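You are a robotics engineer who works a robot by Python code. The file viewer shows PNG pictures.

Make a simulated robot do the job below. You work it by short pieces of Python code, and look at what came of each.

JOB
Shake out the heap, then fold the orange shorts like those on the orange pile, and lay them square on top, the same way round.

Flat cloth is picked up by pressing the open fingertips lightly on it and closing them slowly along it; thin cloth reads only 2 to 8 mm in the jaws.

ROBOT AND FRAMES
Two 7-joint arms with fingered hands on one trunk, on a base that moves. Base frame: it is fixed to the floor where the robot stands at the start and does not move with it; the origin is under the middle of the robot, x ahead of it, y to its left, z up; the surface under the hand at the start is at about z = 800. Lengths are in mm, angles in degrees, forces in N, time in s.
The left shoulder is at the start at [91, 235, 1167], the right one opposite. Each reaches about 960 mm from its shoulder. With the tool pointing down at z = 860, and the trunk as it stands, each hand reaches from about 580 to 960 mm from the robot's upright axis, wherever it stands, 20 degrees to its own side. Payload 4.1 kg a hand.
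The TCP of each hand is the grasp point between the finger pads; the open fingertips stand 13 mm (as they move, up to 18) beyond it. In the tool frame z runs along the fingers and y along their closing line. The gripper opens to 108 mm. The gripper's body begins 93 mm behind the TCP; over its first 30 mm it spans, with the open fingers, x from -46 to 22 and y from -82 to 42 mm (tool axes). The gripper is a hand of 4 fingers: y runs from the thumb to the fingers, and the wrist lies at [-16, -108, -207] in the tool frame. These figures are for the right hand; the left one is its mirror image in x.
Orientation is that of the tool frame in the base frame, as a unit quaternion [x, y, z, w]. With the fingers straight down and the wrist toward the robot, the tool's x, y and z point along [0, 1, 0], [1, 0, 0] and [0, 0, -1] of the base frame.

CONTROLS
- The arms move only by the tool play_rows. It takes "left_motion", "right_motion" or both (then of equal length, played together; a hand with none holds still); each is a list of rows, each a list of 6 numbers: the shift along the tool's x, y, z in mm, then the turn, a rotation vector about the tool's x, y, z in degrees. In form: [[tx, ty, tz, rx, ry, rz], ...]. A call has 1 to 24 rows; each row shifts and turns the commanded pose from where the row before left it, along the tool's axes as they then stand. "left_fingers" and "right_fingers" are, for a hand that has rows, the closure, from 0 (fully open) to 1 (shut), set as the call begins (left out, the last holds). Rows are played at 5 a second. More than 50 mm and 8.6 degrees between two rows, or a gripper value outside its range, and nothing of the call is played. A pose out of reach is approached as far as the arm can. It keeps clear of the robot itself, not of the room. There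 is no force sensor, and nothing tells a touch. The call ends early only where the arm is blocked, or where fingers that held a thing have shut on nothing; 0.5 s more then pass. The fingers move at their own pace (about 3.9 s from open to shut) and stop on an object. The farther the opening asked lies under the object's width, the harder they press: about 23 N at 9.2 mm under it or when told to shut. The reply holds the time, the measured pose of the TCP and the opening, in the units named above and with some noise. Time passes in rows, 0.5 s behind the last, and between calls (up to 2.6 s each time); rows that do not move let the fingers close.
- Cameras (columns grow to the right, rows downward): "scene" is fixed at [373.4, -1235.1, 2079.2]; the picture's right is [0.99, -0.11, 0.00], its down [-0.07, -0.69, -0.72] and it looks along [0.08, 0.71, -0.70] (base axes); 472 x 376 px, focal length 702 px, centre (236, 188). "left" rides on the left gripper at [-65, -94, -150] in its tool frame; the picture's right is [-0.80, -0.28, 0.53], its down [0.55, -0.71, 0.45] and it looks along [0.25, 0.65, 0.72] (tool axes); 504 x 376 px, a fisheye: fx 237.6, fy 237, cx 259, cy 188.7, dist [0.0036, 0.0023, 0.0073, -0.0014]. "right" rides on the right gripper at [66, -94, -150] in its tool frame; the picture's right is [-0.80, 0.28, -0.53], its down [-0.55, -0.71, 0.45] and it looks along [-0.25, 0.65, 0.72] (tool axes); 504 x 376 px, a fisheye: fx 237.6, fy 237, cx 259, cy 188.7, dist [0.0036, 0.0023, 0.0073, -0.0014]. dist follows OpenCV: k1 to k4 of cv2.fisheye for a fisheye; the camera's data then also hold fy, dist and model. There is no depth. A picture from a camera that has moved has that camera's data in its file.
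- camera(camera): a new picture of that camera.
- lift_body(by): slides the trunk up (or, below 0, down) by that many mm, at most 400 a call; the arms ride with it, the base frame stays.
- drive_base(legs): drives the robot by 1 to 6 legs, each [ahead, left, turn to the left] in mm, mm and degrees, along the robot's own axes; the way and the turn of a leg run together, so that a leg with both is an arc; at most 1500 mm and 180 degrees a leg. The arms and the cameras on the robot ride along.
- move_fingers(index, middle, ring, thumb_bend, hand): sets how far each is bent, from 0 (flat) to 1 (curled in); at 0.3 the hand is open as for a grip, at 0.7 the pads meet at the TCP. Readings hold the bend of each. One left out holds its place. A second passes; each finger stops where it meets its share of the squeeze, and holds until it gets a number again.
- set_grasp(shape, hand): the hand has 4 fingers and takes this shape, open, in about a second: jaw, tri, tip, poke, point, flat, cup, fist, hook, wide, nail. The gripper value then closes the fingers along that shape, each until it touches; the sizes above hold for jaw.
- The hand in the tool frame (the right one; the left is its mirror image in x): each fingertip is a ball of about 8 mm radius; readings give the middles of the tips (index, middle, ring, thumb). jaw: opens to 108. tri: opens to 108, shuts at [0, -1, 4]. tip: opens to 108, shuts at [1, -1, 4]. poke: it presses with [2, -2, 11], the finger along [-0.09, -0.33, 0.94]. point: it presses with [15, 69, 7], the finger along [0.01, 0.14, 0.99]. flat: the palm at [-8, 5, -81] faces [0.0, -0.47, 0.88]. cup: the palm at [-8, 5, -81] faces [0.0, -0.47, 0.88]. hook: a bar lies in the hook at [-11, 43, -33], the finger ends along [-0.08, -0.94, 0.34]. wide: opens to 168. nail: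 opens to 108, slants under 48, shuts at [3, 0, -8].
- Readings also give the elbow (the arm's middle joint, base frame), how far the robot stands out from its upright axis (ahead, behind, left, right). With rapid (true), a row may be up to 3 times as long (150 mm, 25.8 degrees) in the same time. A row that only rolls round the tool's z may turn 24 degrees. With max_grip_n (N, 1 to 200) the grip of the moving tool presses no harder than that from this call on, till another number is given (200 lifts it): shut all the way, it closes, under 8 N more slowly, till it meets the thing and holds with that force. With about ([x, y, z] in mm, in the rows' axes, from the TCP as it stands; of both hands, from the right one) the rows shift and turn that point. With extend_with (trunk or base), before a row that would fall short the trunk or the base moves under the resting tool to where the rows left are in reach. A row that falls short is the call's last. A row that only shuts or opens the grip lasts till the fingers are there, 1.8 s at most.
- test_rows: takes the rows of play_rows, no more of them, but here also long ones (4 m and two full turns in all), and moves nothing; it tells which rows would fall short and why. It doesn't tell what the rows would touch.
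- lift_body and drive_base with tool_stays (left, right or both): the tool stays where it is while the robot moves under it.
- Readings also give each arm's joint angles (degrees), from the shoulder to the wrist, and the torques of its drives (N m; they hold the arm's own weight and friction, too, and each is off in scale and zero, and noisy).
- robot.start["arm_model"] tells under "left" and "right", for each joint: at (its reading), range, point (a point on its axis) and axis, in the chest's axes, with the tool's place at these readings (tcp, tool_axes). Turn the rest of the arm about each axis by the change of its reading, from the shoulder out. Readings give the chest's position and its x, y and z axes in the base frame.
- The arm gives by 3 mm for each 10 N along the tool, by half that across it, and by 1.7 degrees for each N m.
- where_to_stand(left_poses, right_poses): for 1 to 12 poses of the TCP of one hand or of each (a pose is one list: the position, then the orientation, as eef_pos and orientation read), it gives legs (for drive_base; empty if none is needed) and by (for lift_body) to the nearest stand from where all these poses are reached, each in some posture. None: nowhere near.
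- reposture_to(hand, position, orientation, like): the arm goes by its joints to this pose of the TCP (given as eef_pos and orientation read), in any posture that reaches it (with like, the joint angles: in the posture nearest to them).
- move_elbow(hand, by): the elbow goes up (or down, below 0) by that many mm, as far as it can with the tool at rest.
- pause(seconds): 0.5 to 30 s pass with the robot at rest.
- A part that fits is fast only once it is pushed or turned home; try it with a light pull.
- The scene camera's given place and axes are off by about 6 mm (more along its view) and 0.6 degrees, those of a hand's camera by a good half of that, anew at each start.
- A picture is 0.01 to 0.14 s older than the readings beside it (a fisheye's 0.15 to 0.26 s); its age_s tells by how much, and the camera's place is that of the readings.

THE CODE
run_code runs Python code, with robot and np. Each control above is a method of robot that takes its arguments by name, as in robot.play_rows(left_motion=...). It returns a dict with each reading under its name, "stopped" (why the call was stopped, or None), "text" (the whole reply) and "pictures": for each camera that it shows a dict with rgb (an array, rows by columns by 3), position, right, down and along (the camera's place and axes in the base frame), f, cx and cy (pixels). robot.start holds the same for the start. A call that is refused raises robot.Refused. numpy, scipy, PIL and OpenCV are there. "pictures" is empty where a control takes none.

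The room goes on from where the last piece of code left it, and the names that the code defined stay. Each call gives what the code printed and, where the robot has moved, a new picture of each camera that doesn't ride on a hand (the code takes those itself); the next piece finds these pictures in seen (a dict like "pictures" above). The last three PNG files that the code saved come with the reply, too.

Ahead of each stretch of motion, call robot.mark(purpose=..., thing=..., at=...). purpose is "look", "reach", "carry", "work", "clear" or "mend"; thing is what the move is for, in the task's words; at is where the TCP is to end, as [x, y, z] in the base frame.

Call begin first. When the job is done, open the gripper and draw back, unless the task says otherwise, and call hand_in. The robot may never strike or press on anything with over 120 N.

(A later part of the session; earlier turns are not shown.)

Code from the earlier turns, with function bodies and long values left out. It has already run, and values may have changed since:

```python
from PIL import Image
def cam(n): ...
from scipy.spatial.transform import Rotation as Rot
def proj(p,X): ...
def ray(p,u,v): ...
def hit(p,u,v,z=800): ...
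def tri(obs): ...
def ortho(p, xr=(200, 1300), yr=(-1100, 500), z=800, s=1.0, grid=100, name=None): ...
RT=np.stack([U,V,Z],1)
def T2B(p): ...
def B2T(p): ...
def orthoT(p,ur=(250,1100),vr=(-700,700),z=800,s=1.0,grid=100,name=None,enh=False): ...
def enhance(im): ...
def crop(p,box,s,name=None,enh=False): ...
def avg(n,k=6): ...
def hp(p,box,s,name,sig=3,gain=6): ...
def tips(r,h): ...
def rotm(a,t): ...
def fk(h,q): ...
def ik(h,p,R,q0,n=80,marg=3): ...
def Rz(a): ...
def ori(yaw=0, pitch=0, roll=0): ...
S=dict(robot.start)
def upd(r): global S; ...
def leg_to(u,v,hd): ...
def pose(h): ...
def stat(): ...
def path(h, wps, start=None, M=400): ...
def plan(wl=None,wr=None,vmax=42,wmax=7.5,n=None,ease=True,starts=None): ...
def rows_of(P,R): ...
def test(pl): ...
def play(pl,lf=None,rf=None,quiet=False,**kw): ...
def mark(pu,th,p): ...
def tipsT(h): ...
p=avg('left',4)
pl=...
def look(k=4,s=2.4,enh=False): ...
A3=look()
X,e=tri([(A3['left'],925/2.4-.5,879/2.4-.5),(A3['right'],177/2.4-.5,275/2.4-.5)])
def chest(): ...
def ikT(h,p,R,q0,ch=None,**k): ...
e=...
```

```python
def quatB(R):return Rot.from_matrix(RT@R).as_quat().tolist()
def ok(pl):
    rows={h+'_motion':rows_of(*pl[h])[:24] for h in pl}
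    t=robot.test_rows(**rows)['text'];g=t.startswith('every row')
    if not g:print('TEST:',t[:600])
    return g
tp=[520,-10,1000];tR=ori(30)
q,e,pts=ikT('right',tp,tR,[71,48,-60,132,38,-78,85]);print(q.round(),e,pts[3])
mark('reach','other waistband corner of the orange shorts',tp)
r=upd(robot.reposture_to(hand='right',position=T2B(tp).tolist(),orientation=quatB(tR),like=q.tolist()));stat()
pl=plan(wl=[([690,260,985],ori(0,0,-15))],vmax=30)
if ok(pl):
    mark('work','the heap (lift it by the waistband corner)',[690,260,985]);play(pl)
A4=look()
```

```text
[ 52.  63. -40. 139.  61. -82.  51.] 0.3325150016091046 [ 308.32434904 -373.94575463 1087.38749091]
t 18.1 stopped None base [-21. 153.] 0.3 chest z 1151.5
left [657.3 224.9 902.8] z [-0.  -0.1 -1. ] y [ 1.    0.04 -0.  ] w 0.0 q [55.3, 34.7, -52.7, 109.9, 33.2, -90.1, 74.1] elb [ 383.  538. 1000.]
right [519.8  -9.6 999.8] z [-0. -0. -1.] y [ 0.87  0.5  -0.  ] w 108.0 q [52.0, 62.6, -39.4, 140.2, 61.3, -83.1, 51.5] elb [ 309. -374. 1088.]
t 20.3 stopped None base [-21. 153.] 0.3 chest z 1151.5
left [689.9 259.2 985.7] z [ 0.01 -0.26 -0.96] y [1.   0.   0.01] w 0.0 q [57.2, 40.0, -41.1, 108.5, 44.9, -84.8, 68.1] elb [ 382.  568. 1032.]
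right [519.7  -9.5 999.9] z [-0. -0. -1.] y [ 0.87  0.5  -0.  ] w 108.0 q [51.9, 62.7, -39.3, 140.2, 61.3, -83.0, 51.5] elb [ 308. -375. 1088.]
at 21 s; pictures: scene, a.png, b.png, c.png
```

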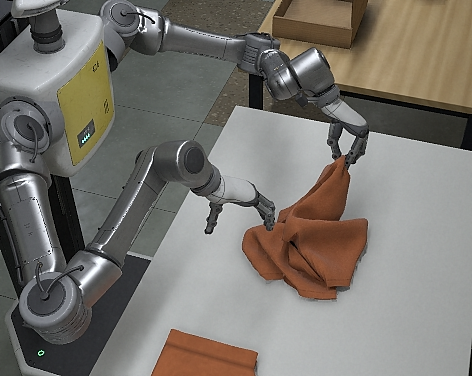

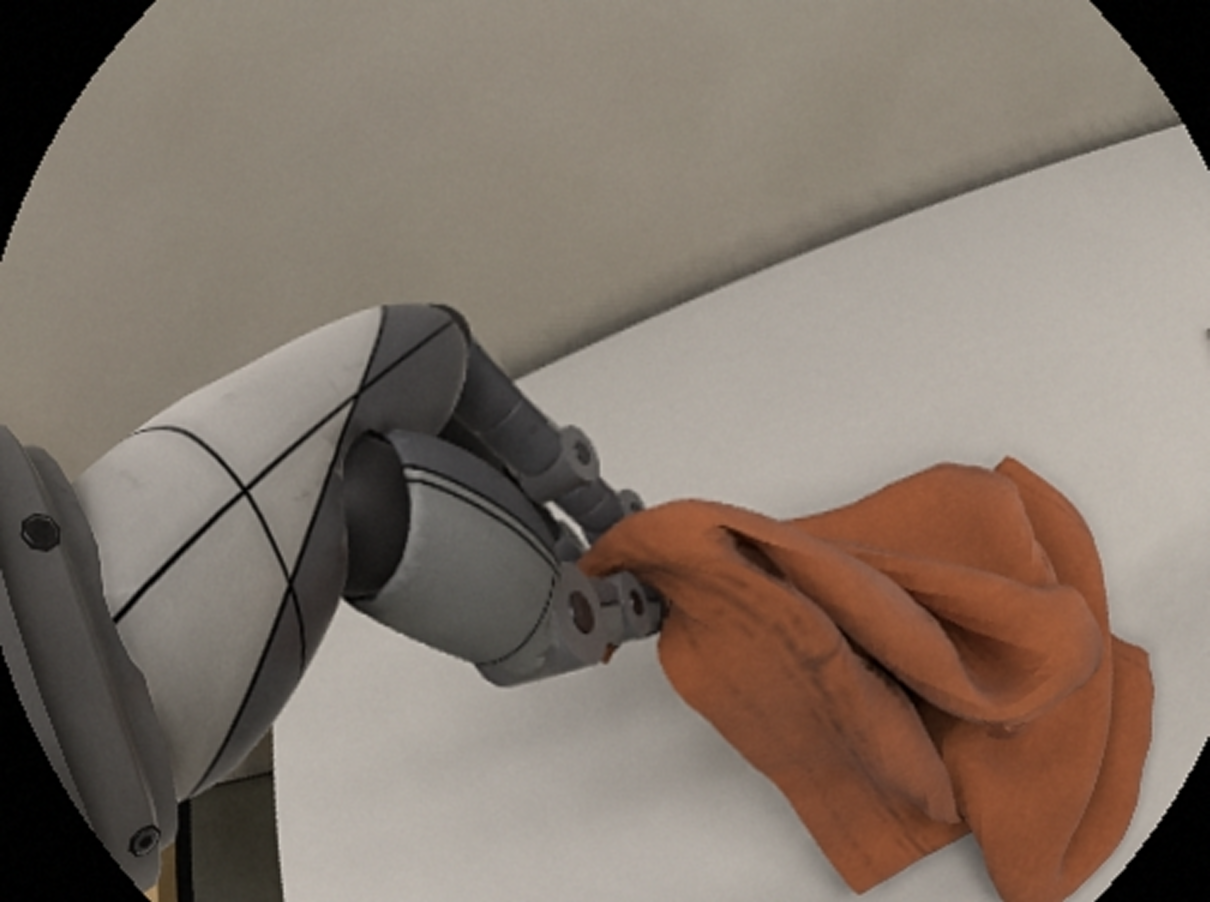

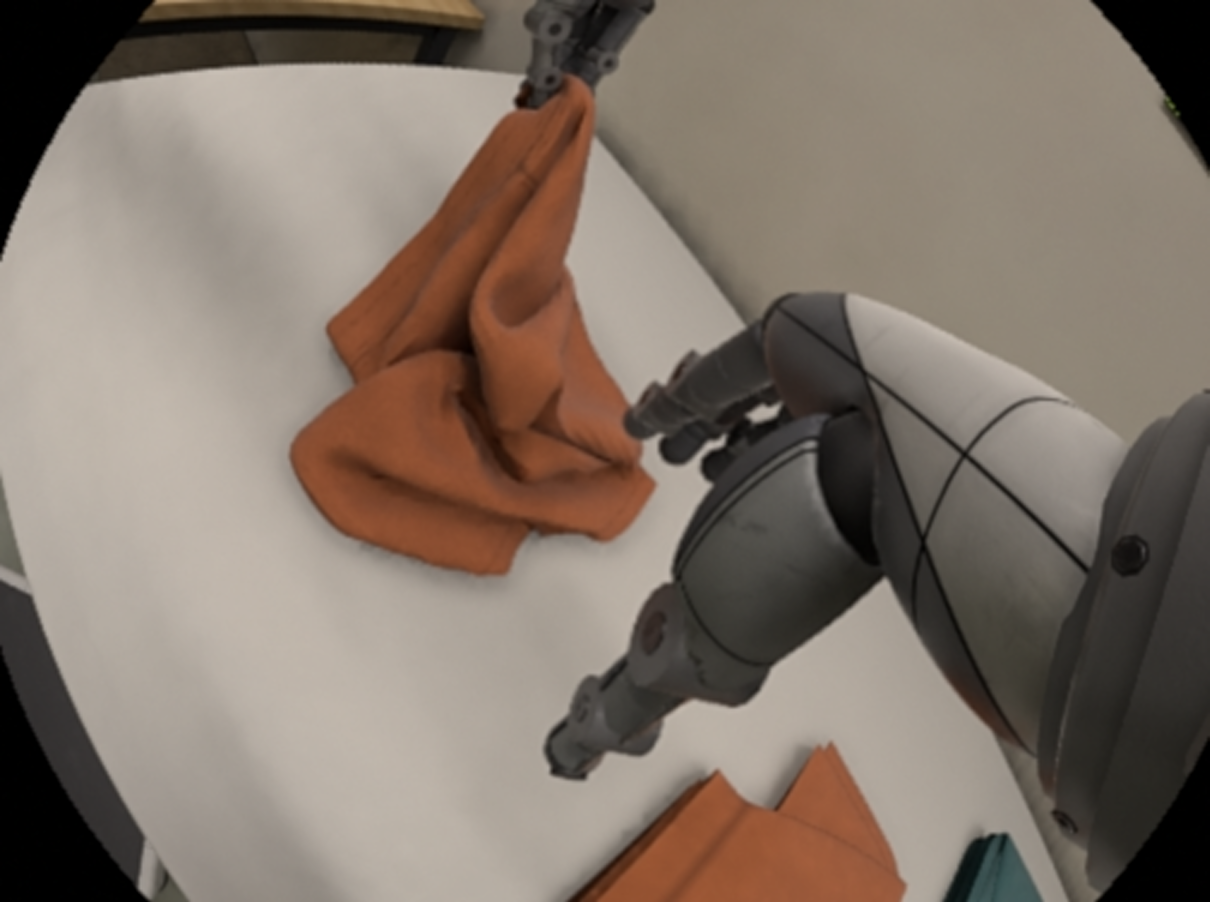

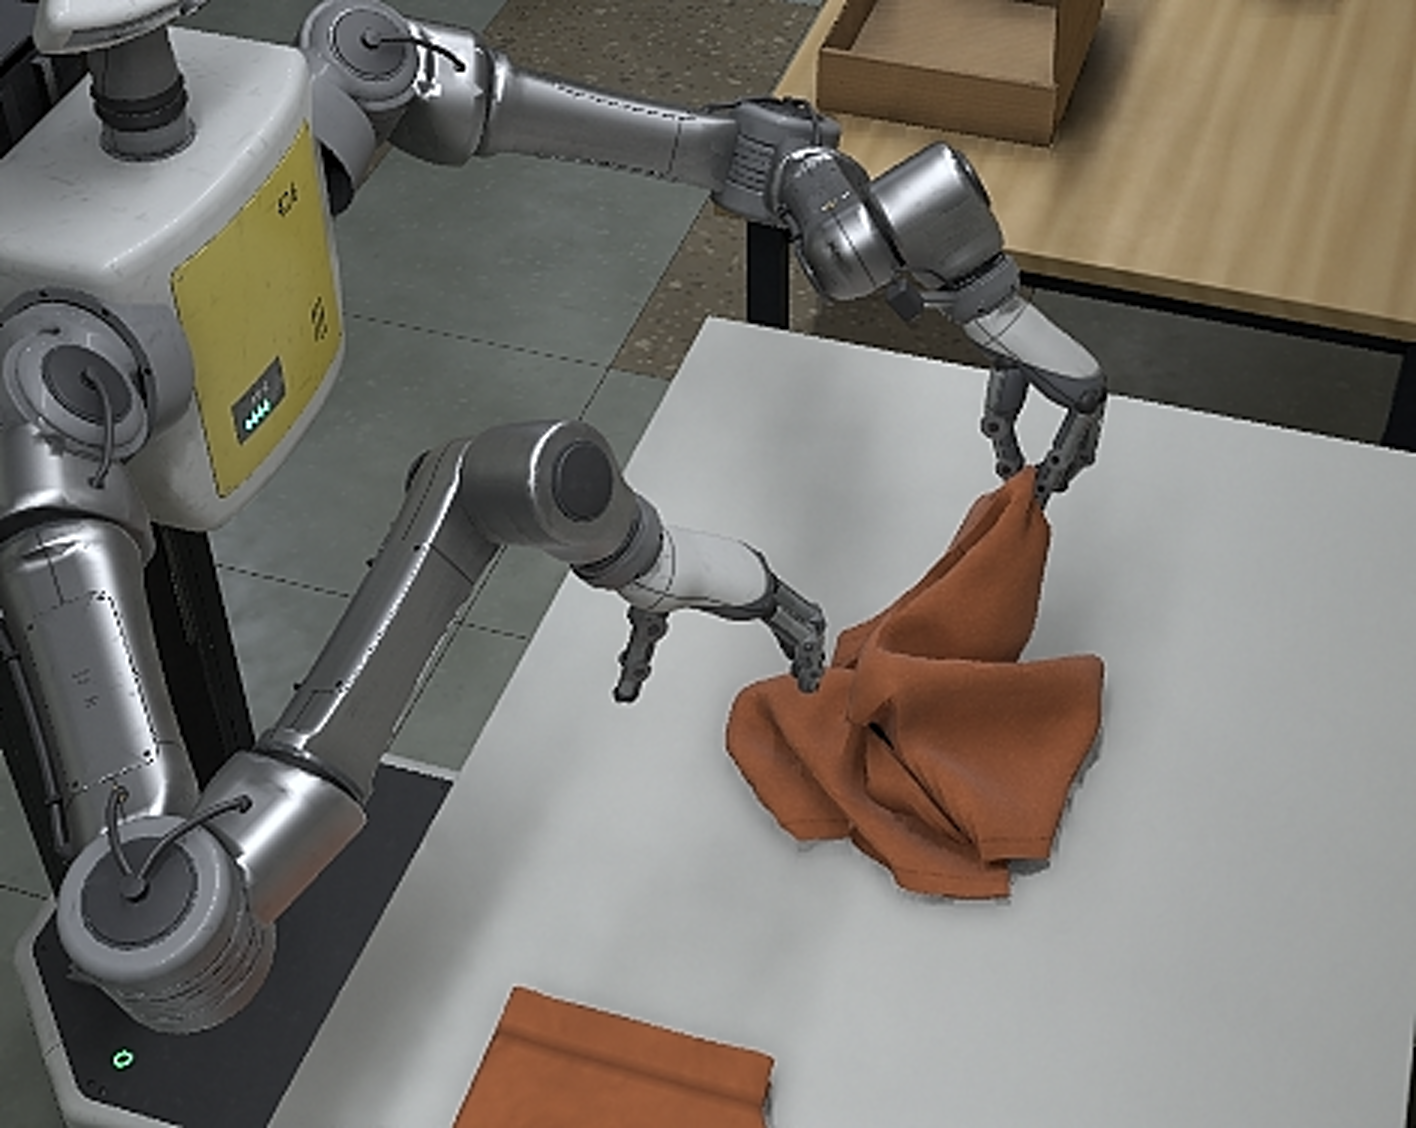

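```python
A4['left']=avg('left',12);A4['right']=avg('right',12)
def T2(a,b,A,s=2.4):
    X,e=tri([(A['left'],a[0]/s-.5,a[1]/s-.5),(A['right'],b[0]/s-.5,b[1]/s-.5)]);return B2T(X).round(),np.round(e,1)
print(T2((860,893),(327,329),A4),T2((787,797),(436,212),A4),T2((660,650),(510,114),A4),T2((962,835),(357,383),A4))
crop(A4['left'],(230,180,490,376),5,'a.png',True)
crop(A4['right'],(110,20,290,250),5,'b.png',True)
orthoT(A4['left'],ur=(440,740),vr=(20,320),z=815,s=3.5,grid=20,enh=True,name='c.png')
```

```text
(array([547., 227., 821.]), array([1.3, 1.3])) (array([610., 239., 912.]), array([3.8, 3.8])) (array([660., 260., 977.]), array([2.9, 2.9])) (array([548., 171., 829.]), array([2.4, 2.4]))
at 21 s; pictures: a.png, b.png, c.png
```

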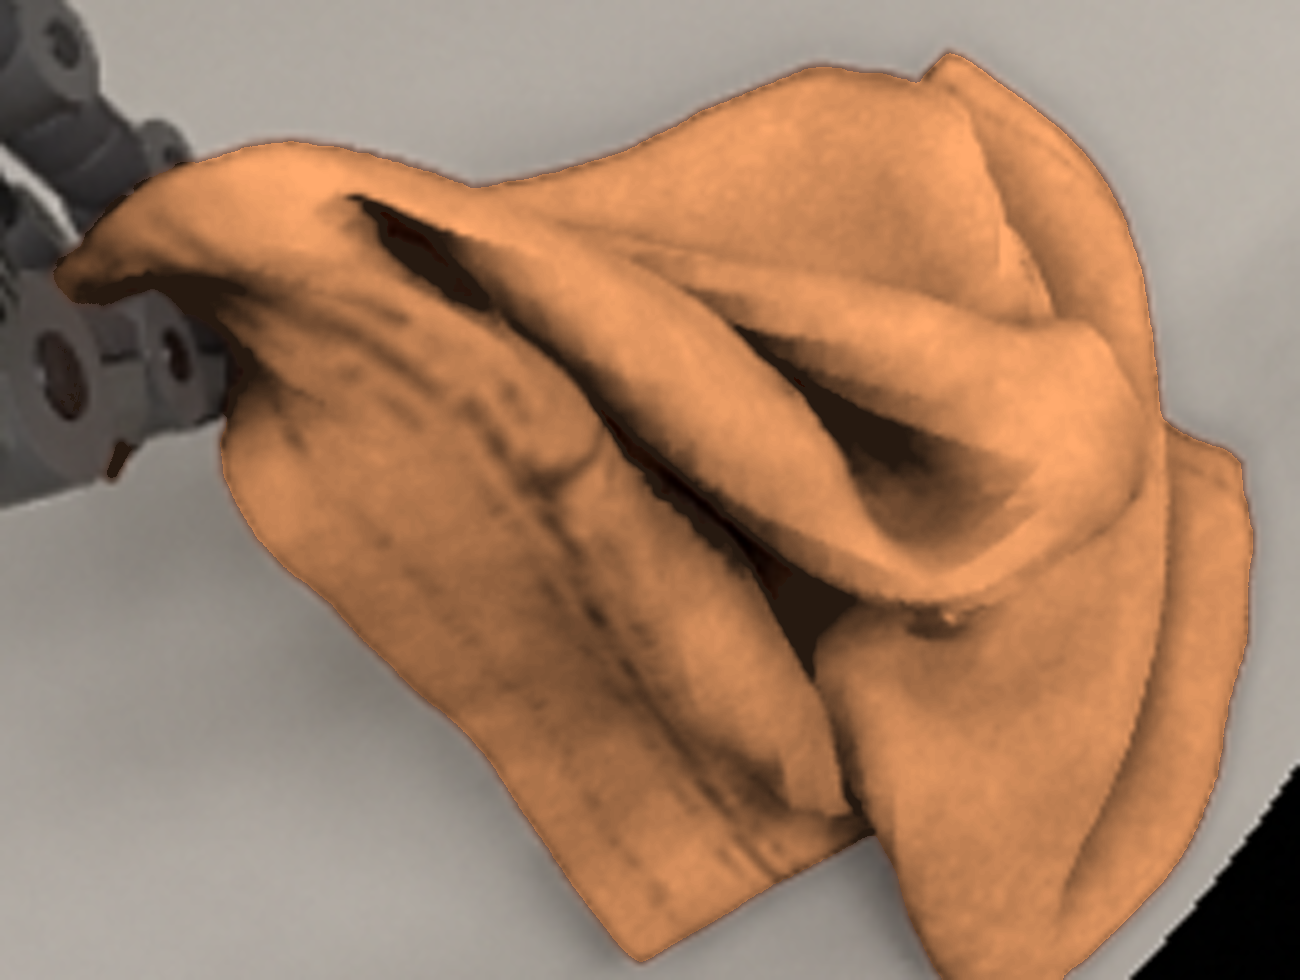

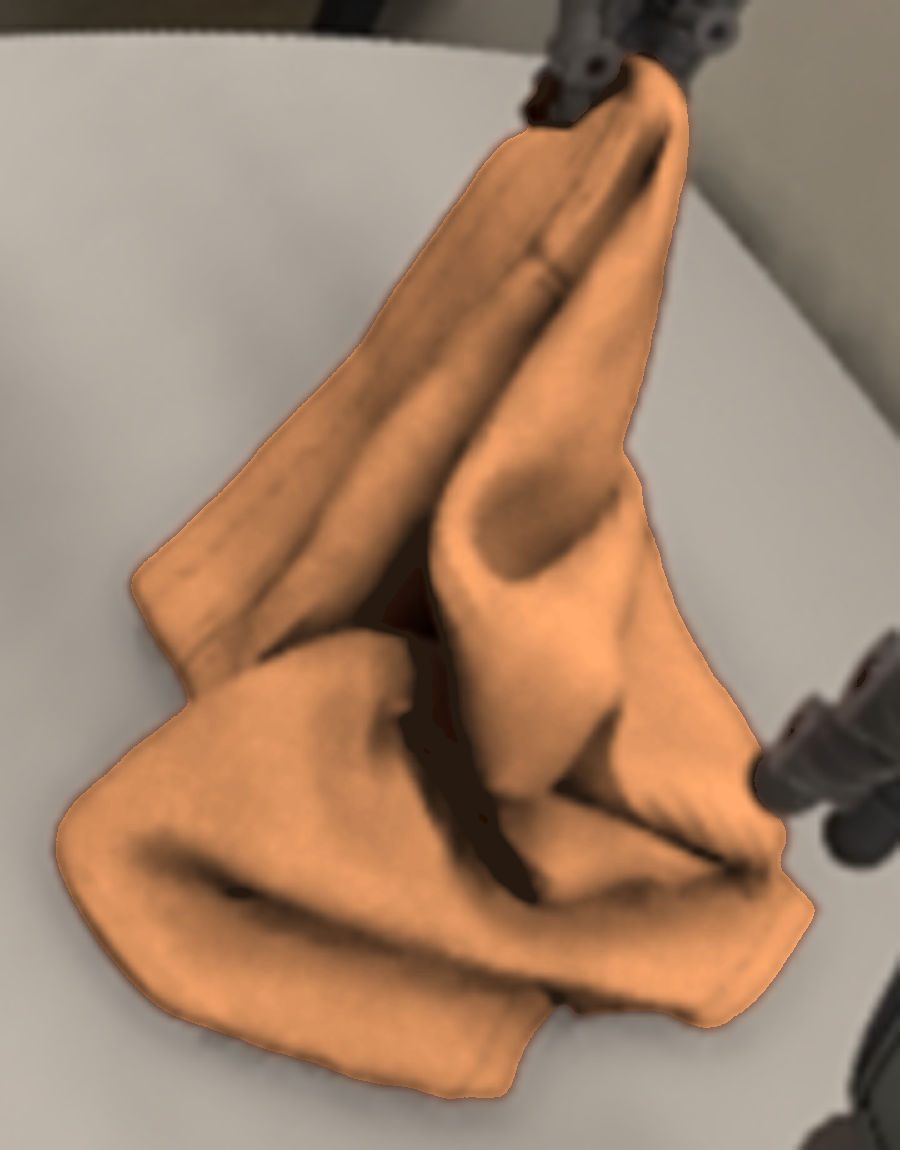

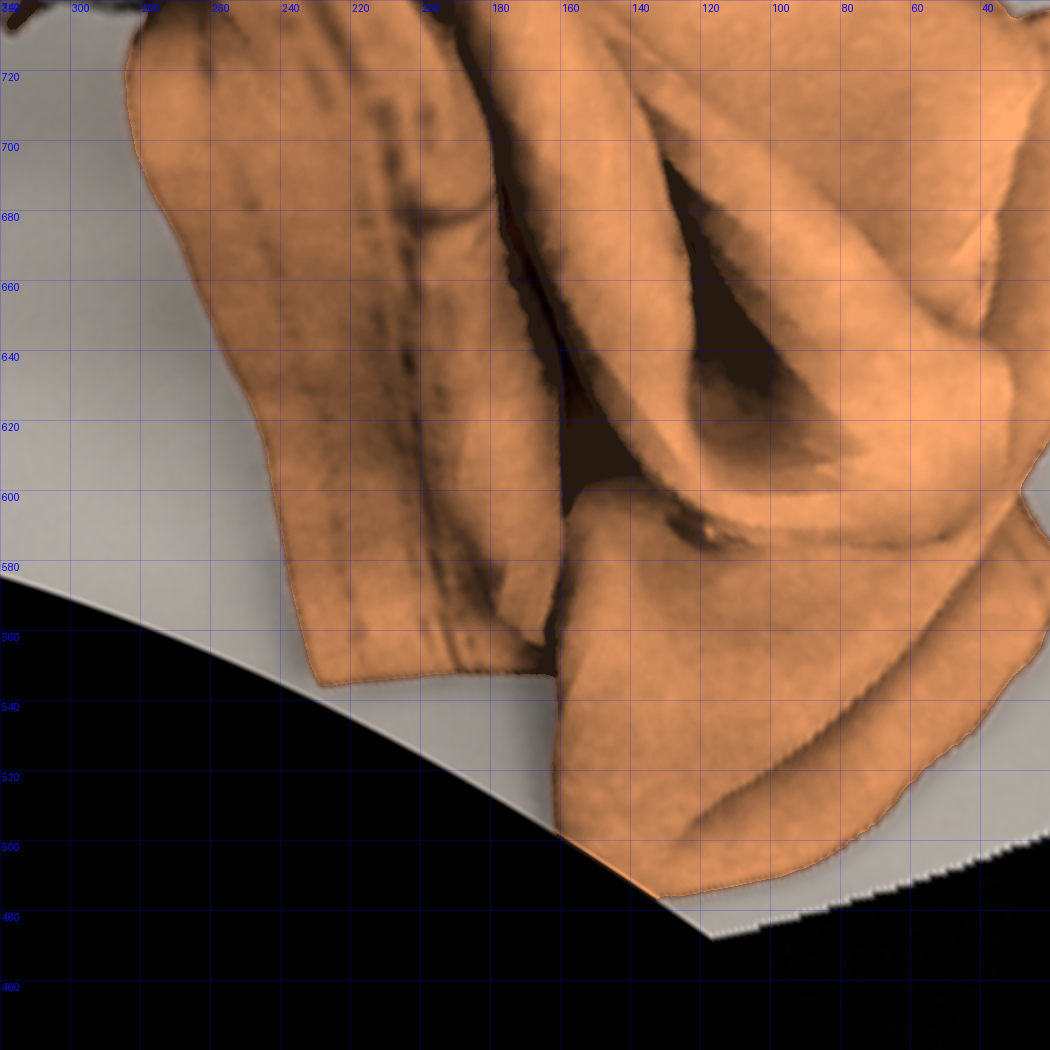

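```python
def T2p(a,b,A):
    X,e=tri([(A['left'],*a),(A['right'],*b)]);return B2T(X).round(),np.round(e,1)
l=lambda x,y:(230+x/5-.5,180+y/5-.5); rr=lambda x,y:(110+x/5-.5,20+y/5-.5)
a=T2p(l(535,485),rr(538,250),A4);b=T2p(l(778,880),rr(183,670),A4);c=T2p(l(640,962),rr(132,582),A4)
print(a,b,c,np.linalg.norm(a[0]-b[0]),np.linalg.norm(c[0]-b[0]))
print(T2p(l(840,812),rr(265,655),A4),T2p(l(460,722),rr(362,345),A4))
orthoT(A3['right'],ur=(380,820),vr=(-900,-120),z=830,s=1.8,grid=50,name='a.png',enh=False)
crop(A3['right'],(340,230,440,376),8,'b.png')
crop(A4['right'],(225,295,440,376),6,'c.png',True)
```

```text
(array([642., 216., 967.]), array([2.1, 2.1])) (array([550., 189., 821.]), array([1.1, 1.1])) (array([547., 228., 822.]), array([1.4, 1.4])) 174.6682569902156 39.1279950930277
(array([564., 172., 848.]), array([3.7, 3.7])) (array([618., 243., 905.]), array([1.8, 1.8]))
at 21 s; pictures: a.png, b.png, c.png
```

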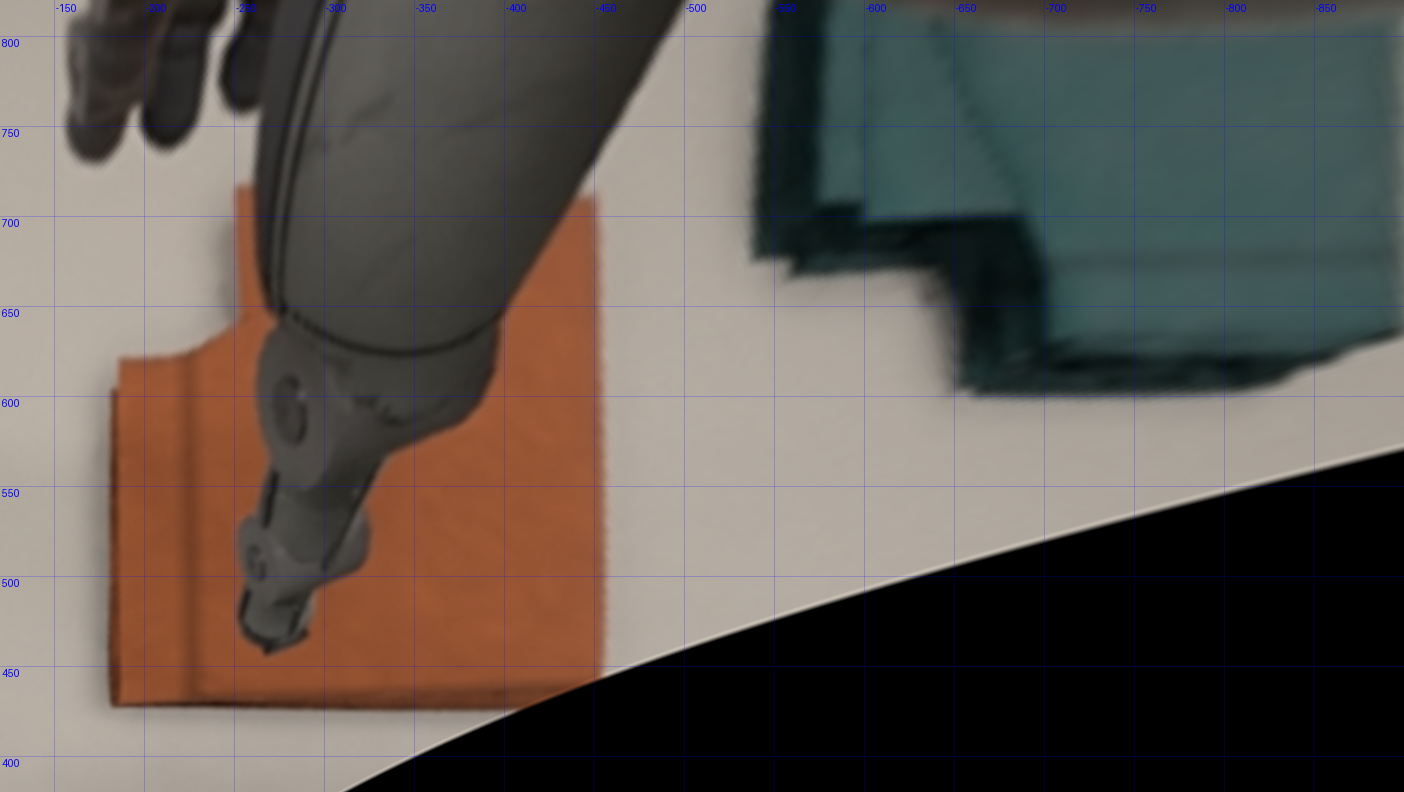

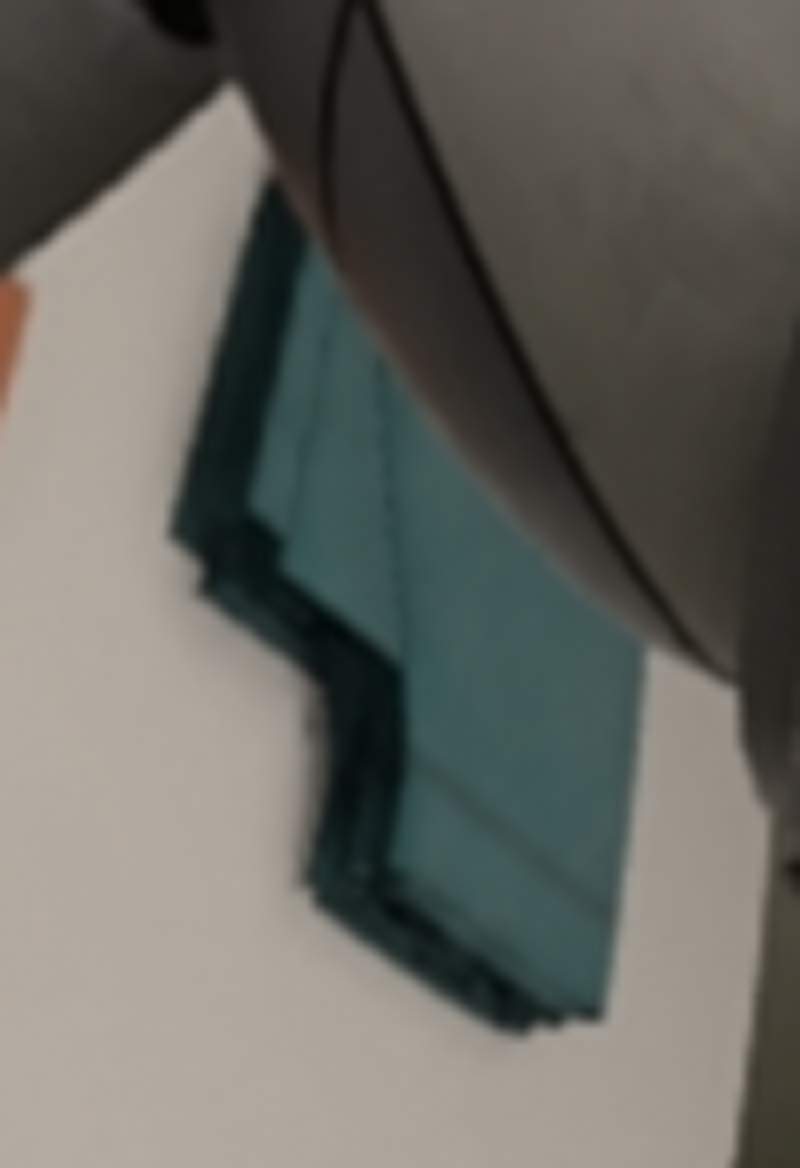

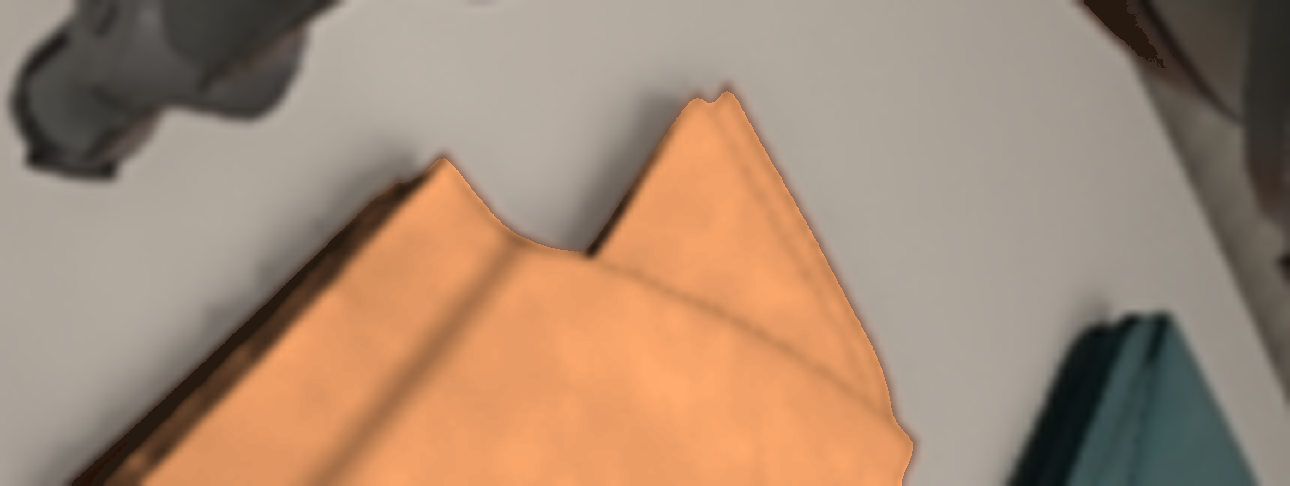

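```python
pl=plan(wl=[([722,280,915],ori(-25,0,-30))],wr=[([545,185,915],ori(-15))],vmax=35)
if ok(pl):
    mark('reach','free waistband corner of the orange shorts',[545,185,915]);play(pl,rf=0.42)
A5=look()
```

```text
t 23.4 stopped None base [-21. 153.] 0.3 chest z 1152.2
left [721.8 281.9 914.6] z [-0.22 -0.45 -0.86] y [ 0.9  -0.43 -0.  ] w 0.0 q [52.8, 40.1, -34.7, 87.2, 76.9, -64.5, 25.2] elb [ 368.  577. 1012.]
right [545.1 184.8 915.3] z [ 0.01 -0.   -1.  ] y [ 0.97 -0.26  0.01] w 63.2 q [76.9, 28.7, -78.0, 121.2, 45.6, -107.4, 117.8] elb [ 446. -145. 1105.]
at 23 s; pictures: scene, a.png, b.png, c.png
```

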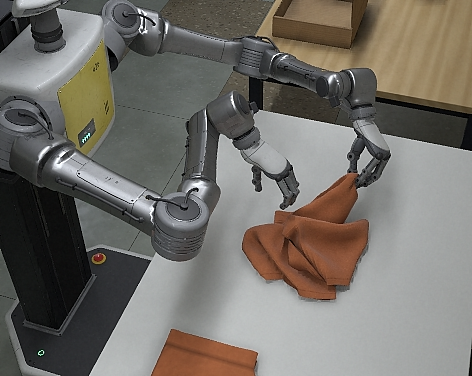

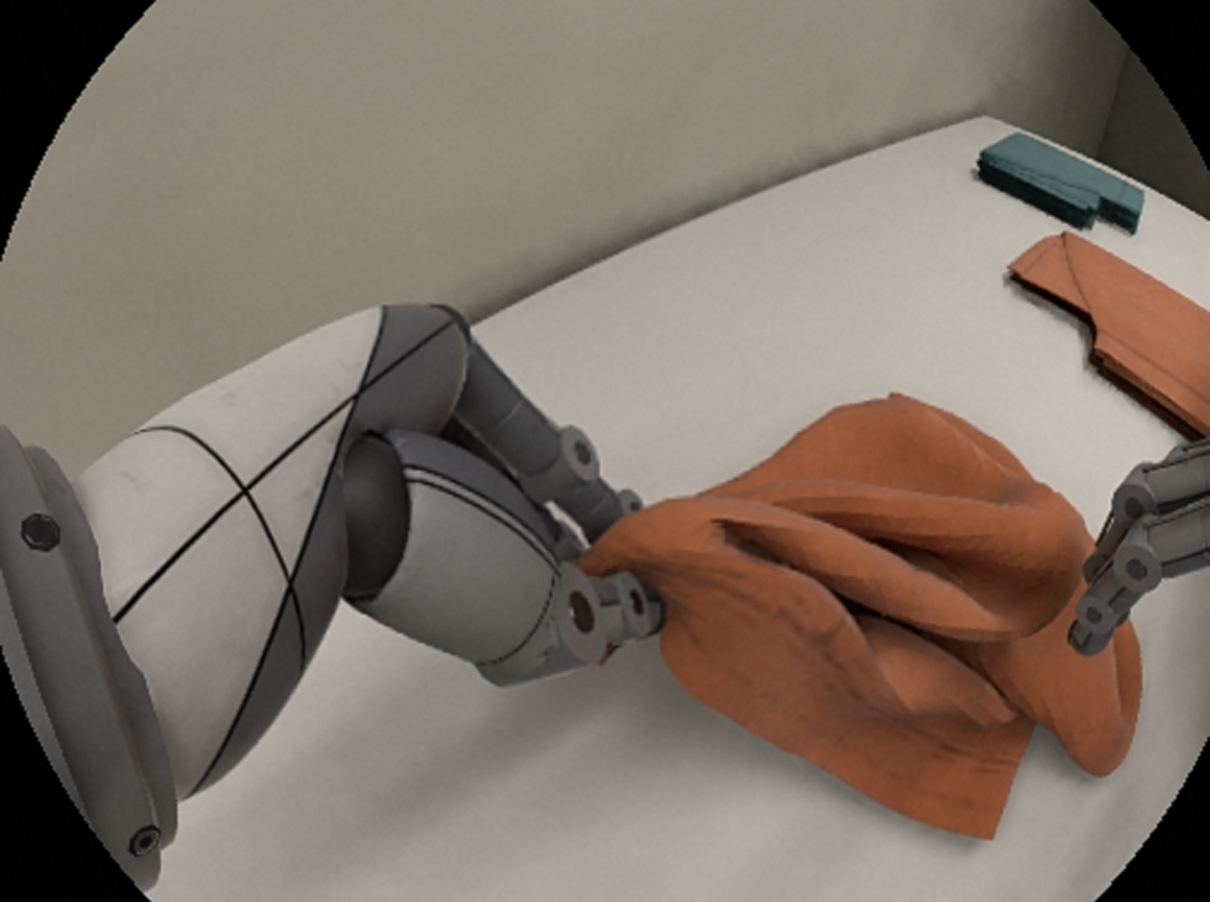

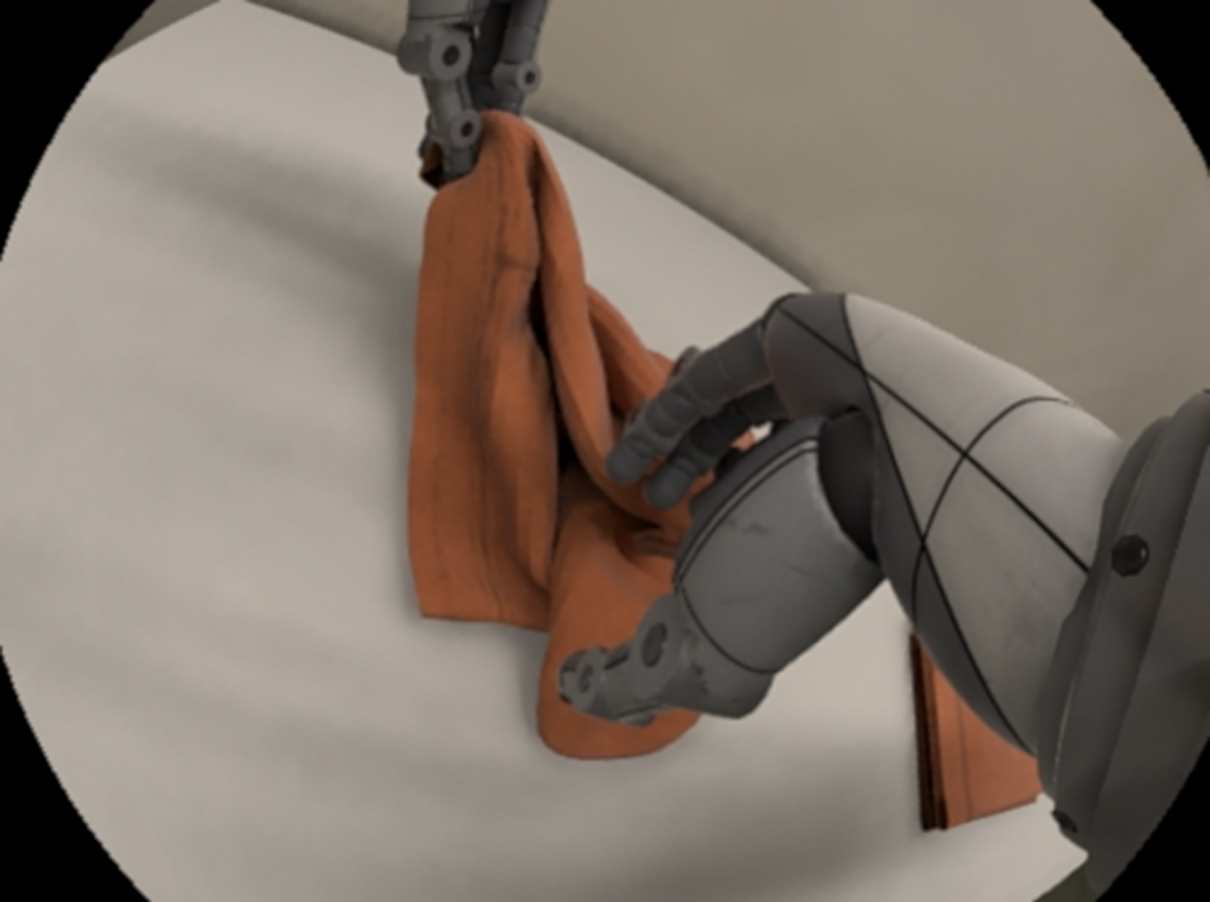

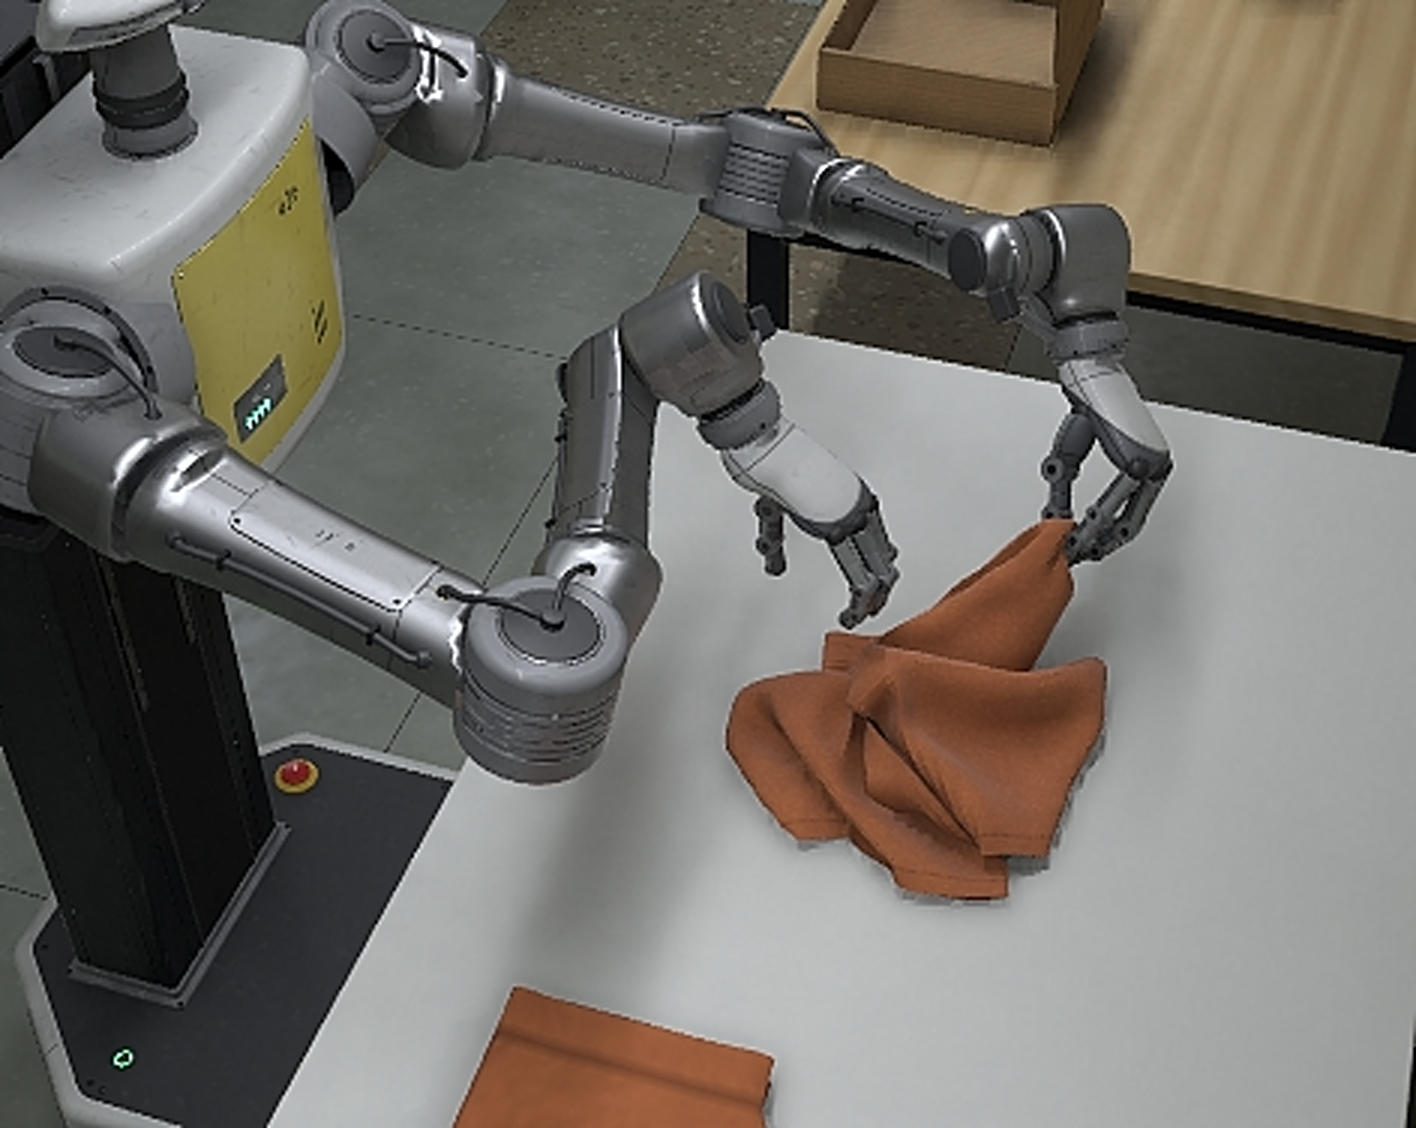

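```python
print(T2((993,839),(421,616),A5),T2((1018,768),(503,623),A5),T2((830,640),(500,263),A5))
a=orthoT(A5['right'],ur=(480,720),vr=(100,300),z=812,s=3.5,grid=20,enh=True);b=orthoT(A5['left'],ur=(480,720),vr=(100,300),z=812,s=3.5,grid=20,enh=True)
def side(ims,name):
    W=Image.new('RGB',(sum(i.width for i in ims),max(i.height for i in ims)));x=0
    for i in ims:W.paste(i,(x,0));x+=i.width
    W.save(name)
side([a,b],'a.png')
```

```text
(array([537., 230., 820.]), array([3.2, 3.2])) (array([545., 192., 818.]), array([3.8, 3.8])) (array([658., 253., 914.]), array([1.8, 1.8]))
at 23 s; pictures: a.png
```

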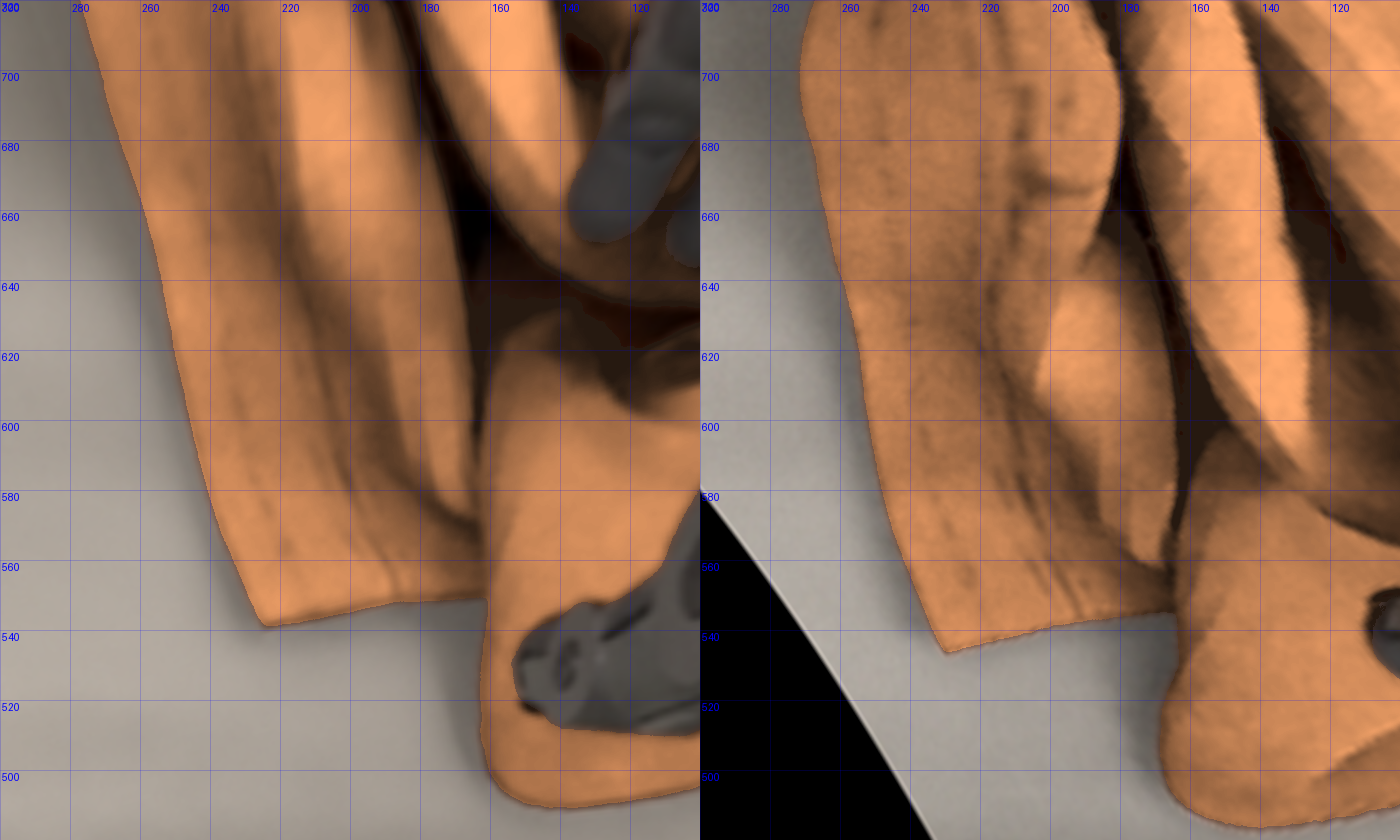

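```python
pl=plan(wr=[([562,217,870],ori(-3)),([562,218,830],ori(0))],vmax=30)
P,R=pl['right'];pl={'right':(np.vstack([P,[562,218,820],[562,218,813.5]]),Rot.concatenate([R,R[-1],R[-1]]))}
if ok(pl):
    print(S['right_joint torques'])
    mark('reach','free waistband corner of the orange shorts',[562,218,813.5]);play(pl)
print(tipsT('right').round(1),S['right_joint torques'])
A6=look()
```

```text
[25.32, 5.12, 10.0, 0.72, -1.82, -0.31, -0.03]
t 25.3 stopped None base [-21. 153.] 0.3 chest z 1152.1
left [721.  281.1 914.5] z [-0.22 -0.45 -0.86] y [ 0.9  -0.43 -0.  ] w 0.0 q [52.8, 40.1, -34.8, 87.4, 76.8, -64.5, 25.3] elb [ 368.  577. 1012.]
right [561.5 218.6 815.1] z [-0.01  0.   -1.  ] y [ 1.    0.   -0.01] w 63.5 q [72.5, 26.0, -88.5, 111.3, 33.9, -87.6, 106.7] elb [ 439. -138. 1065.]
[[600.3 227.3 810.7]
 [600.  209.2 810.8]
 [600.9 192.2 814.5]
 [521.6 215.1 812.5]] [23.8, 5.67, 8.51, 1.35, -1.23, -0.14, -0.01]
at 25 s; pictures: scene, a.png, b.png, c.png
```

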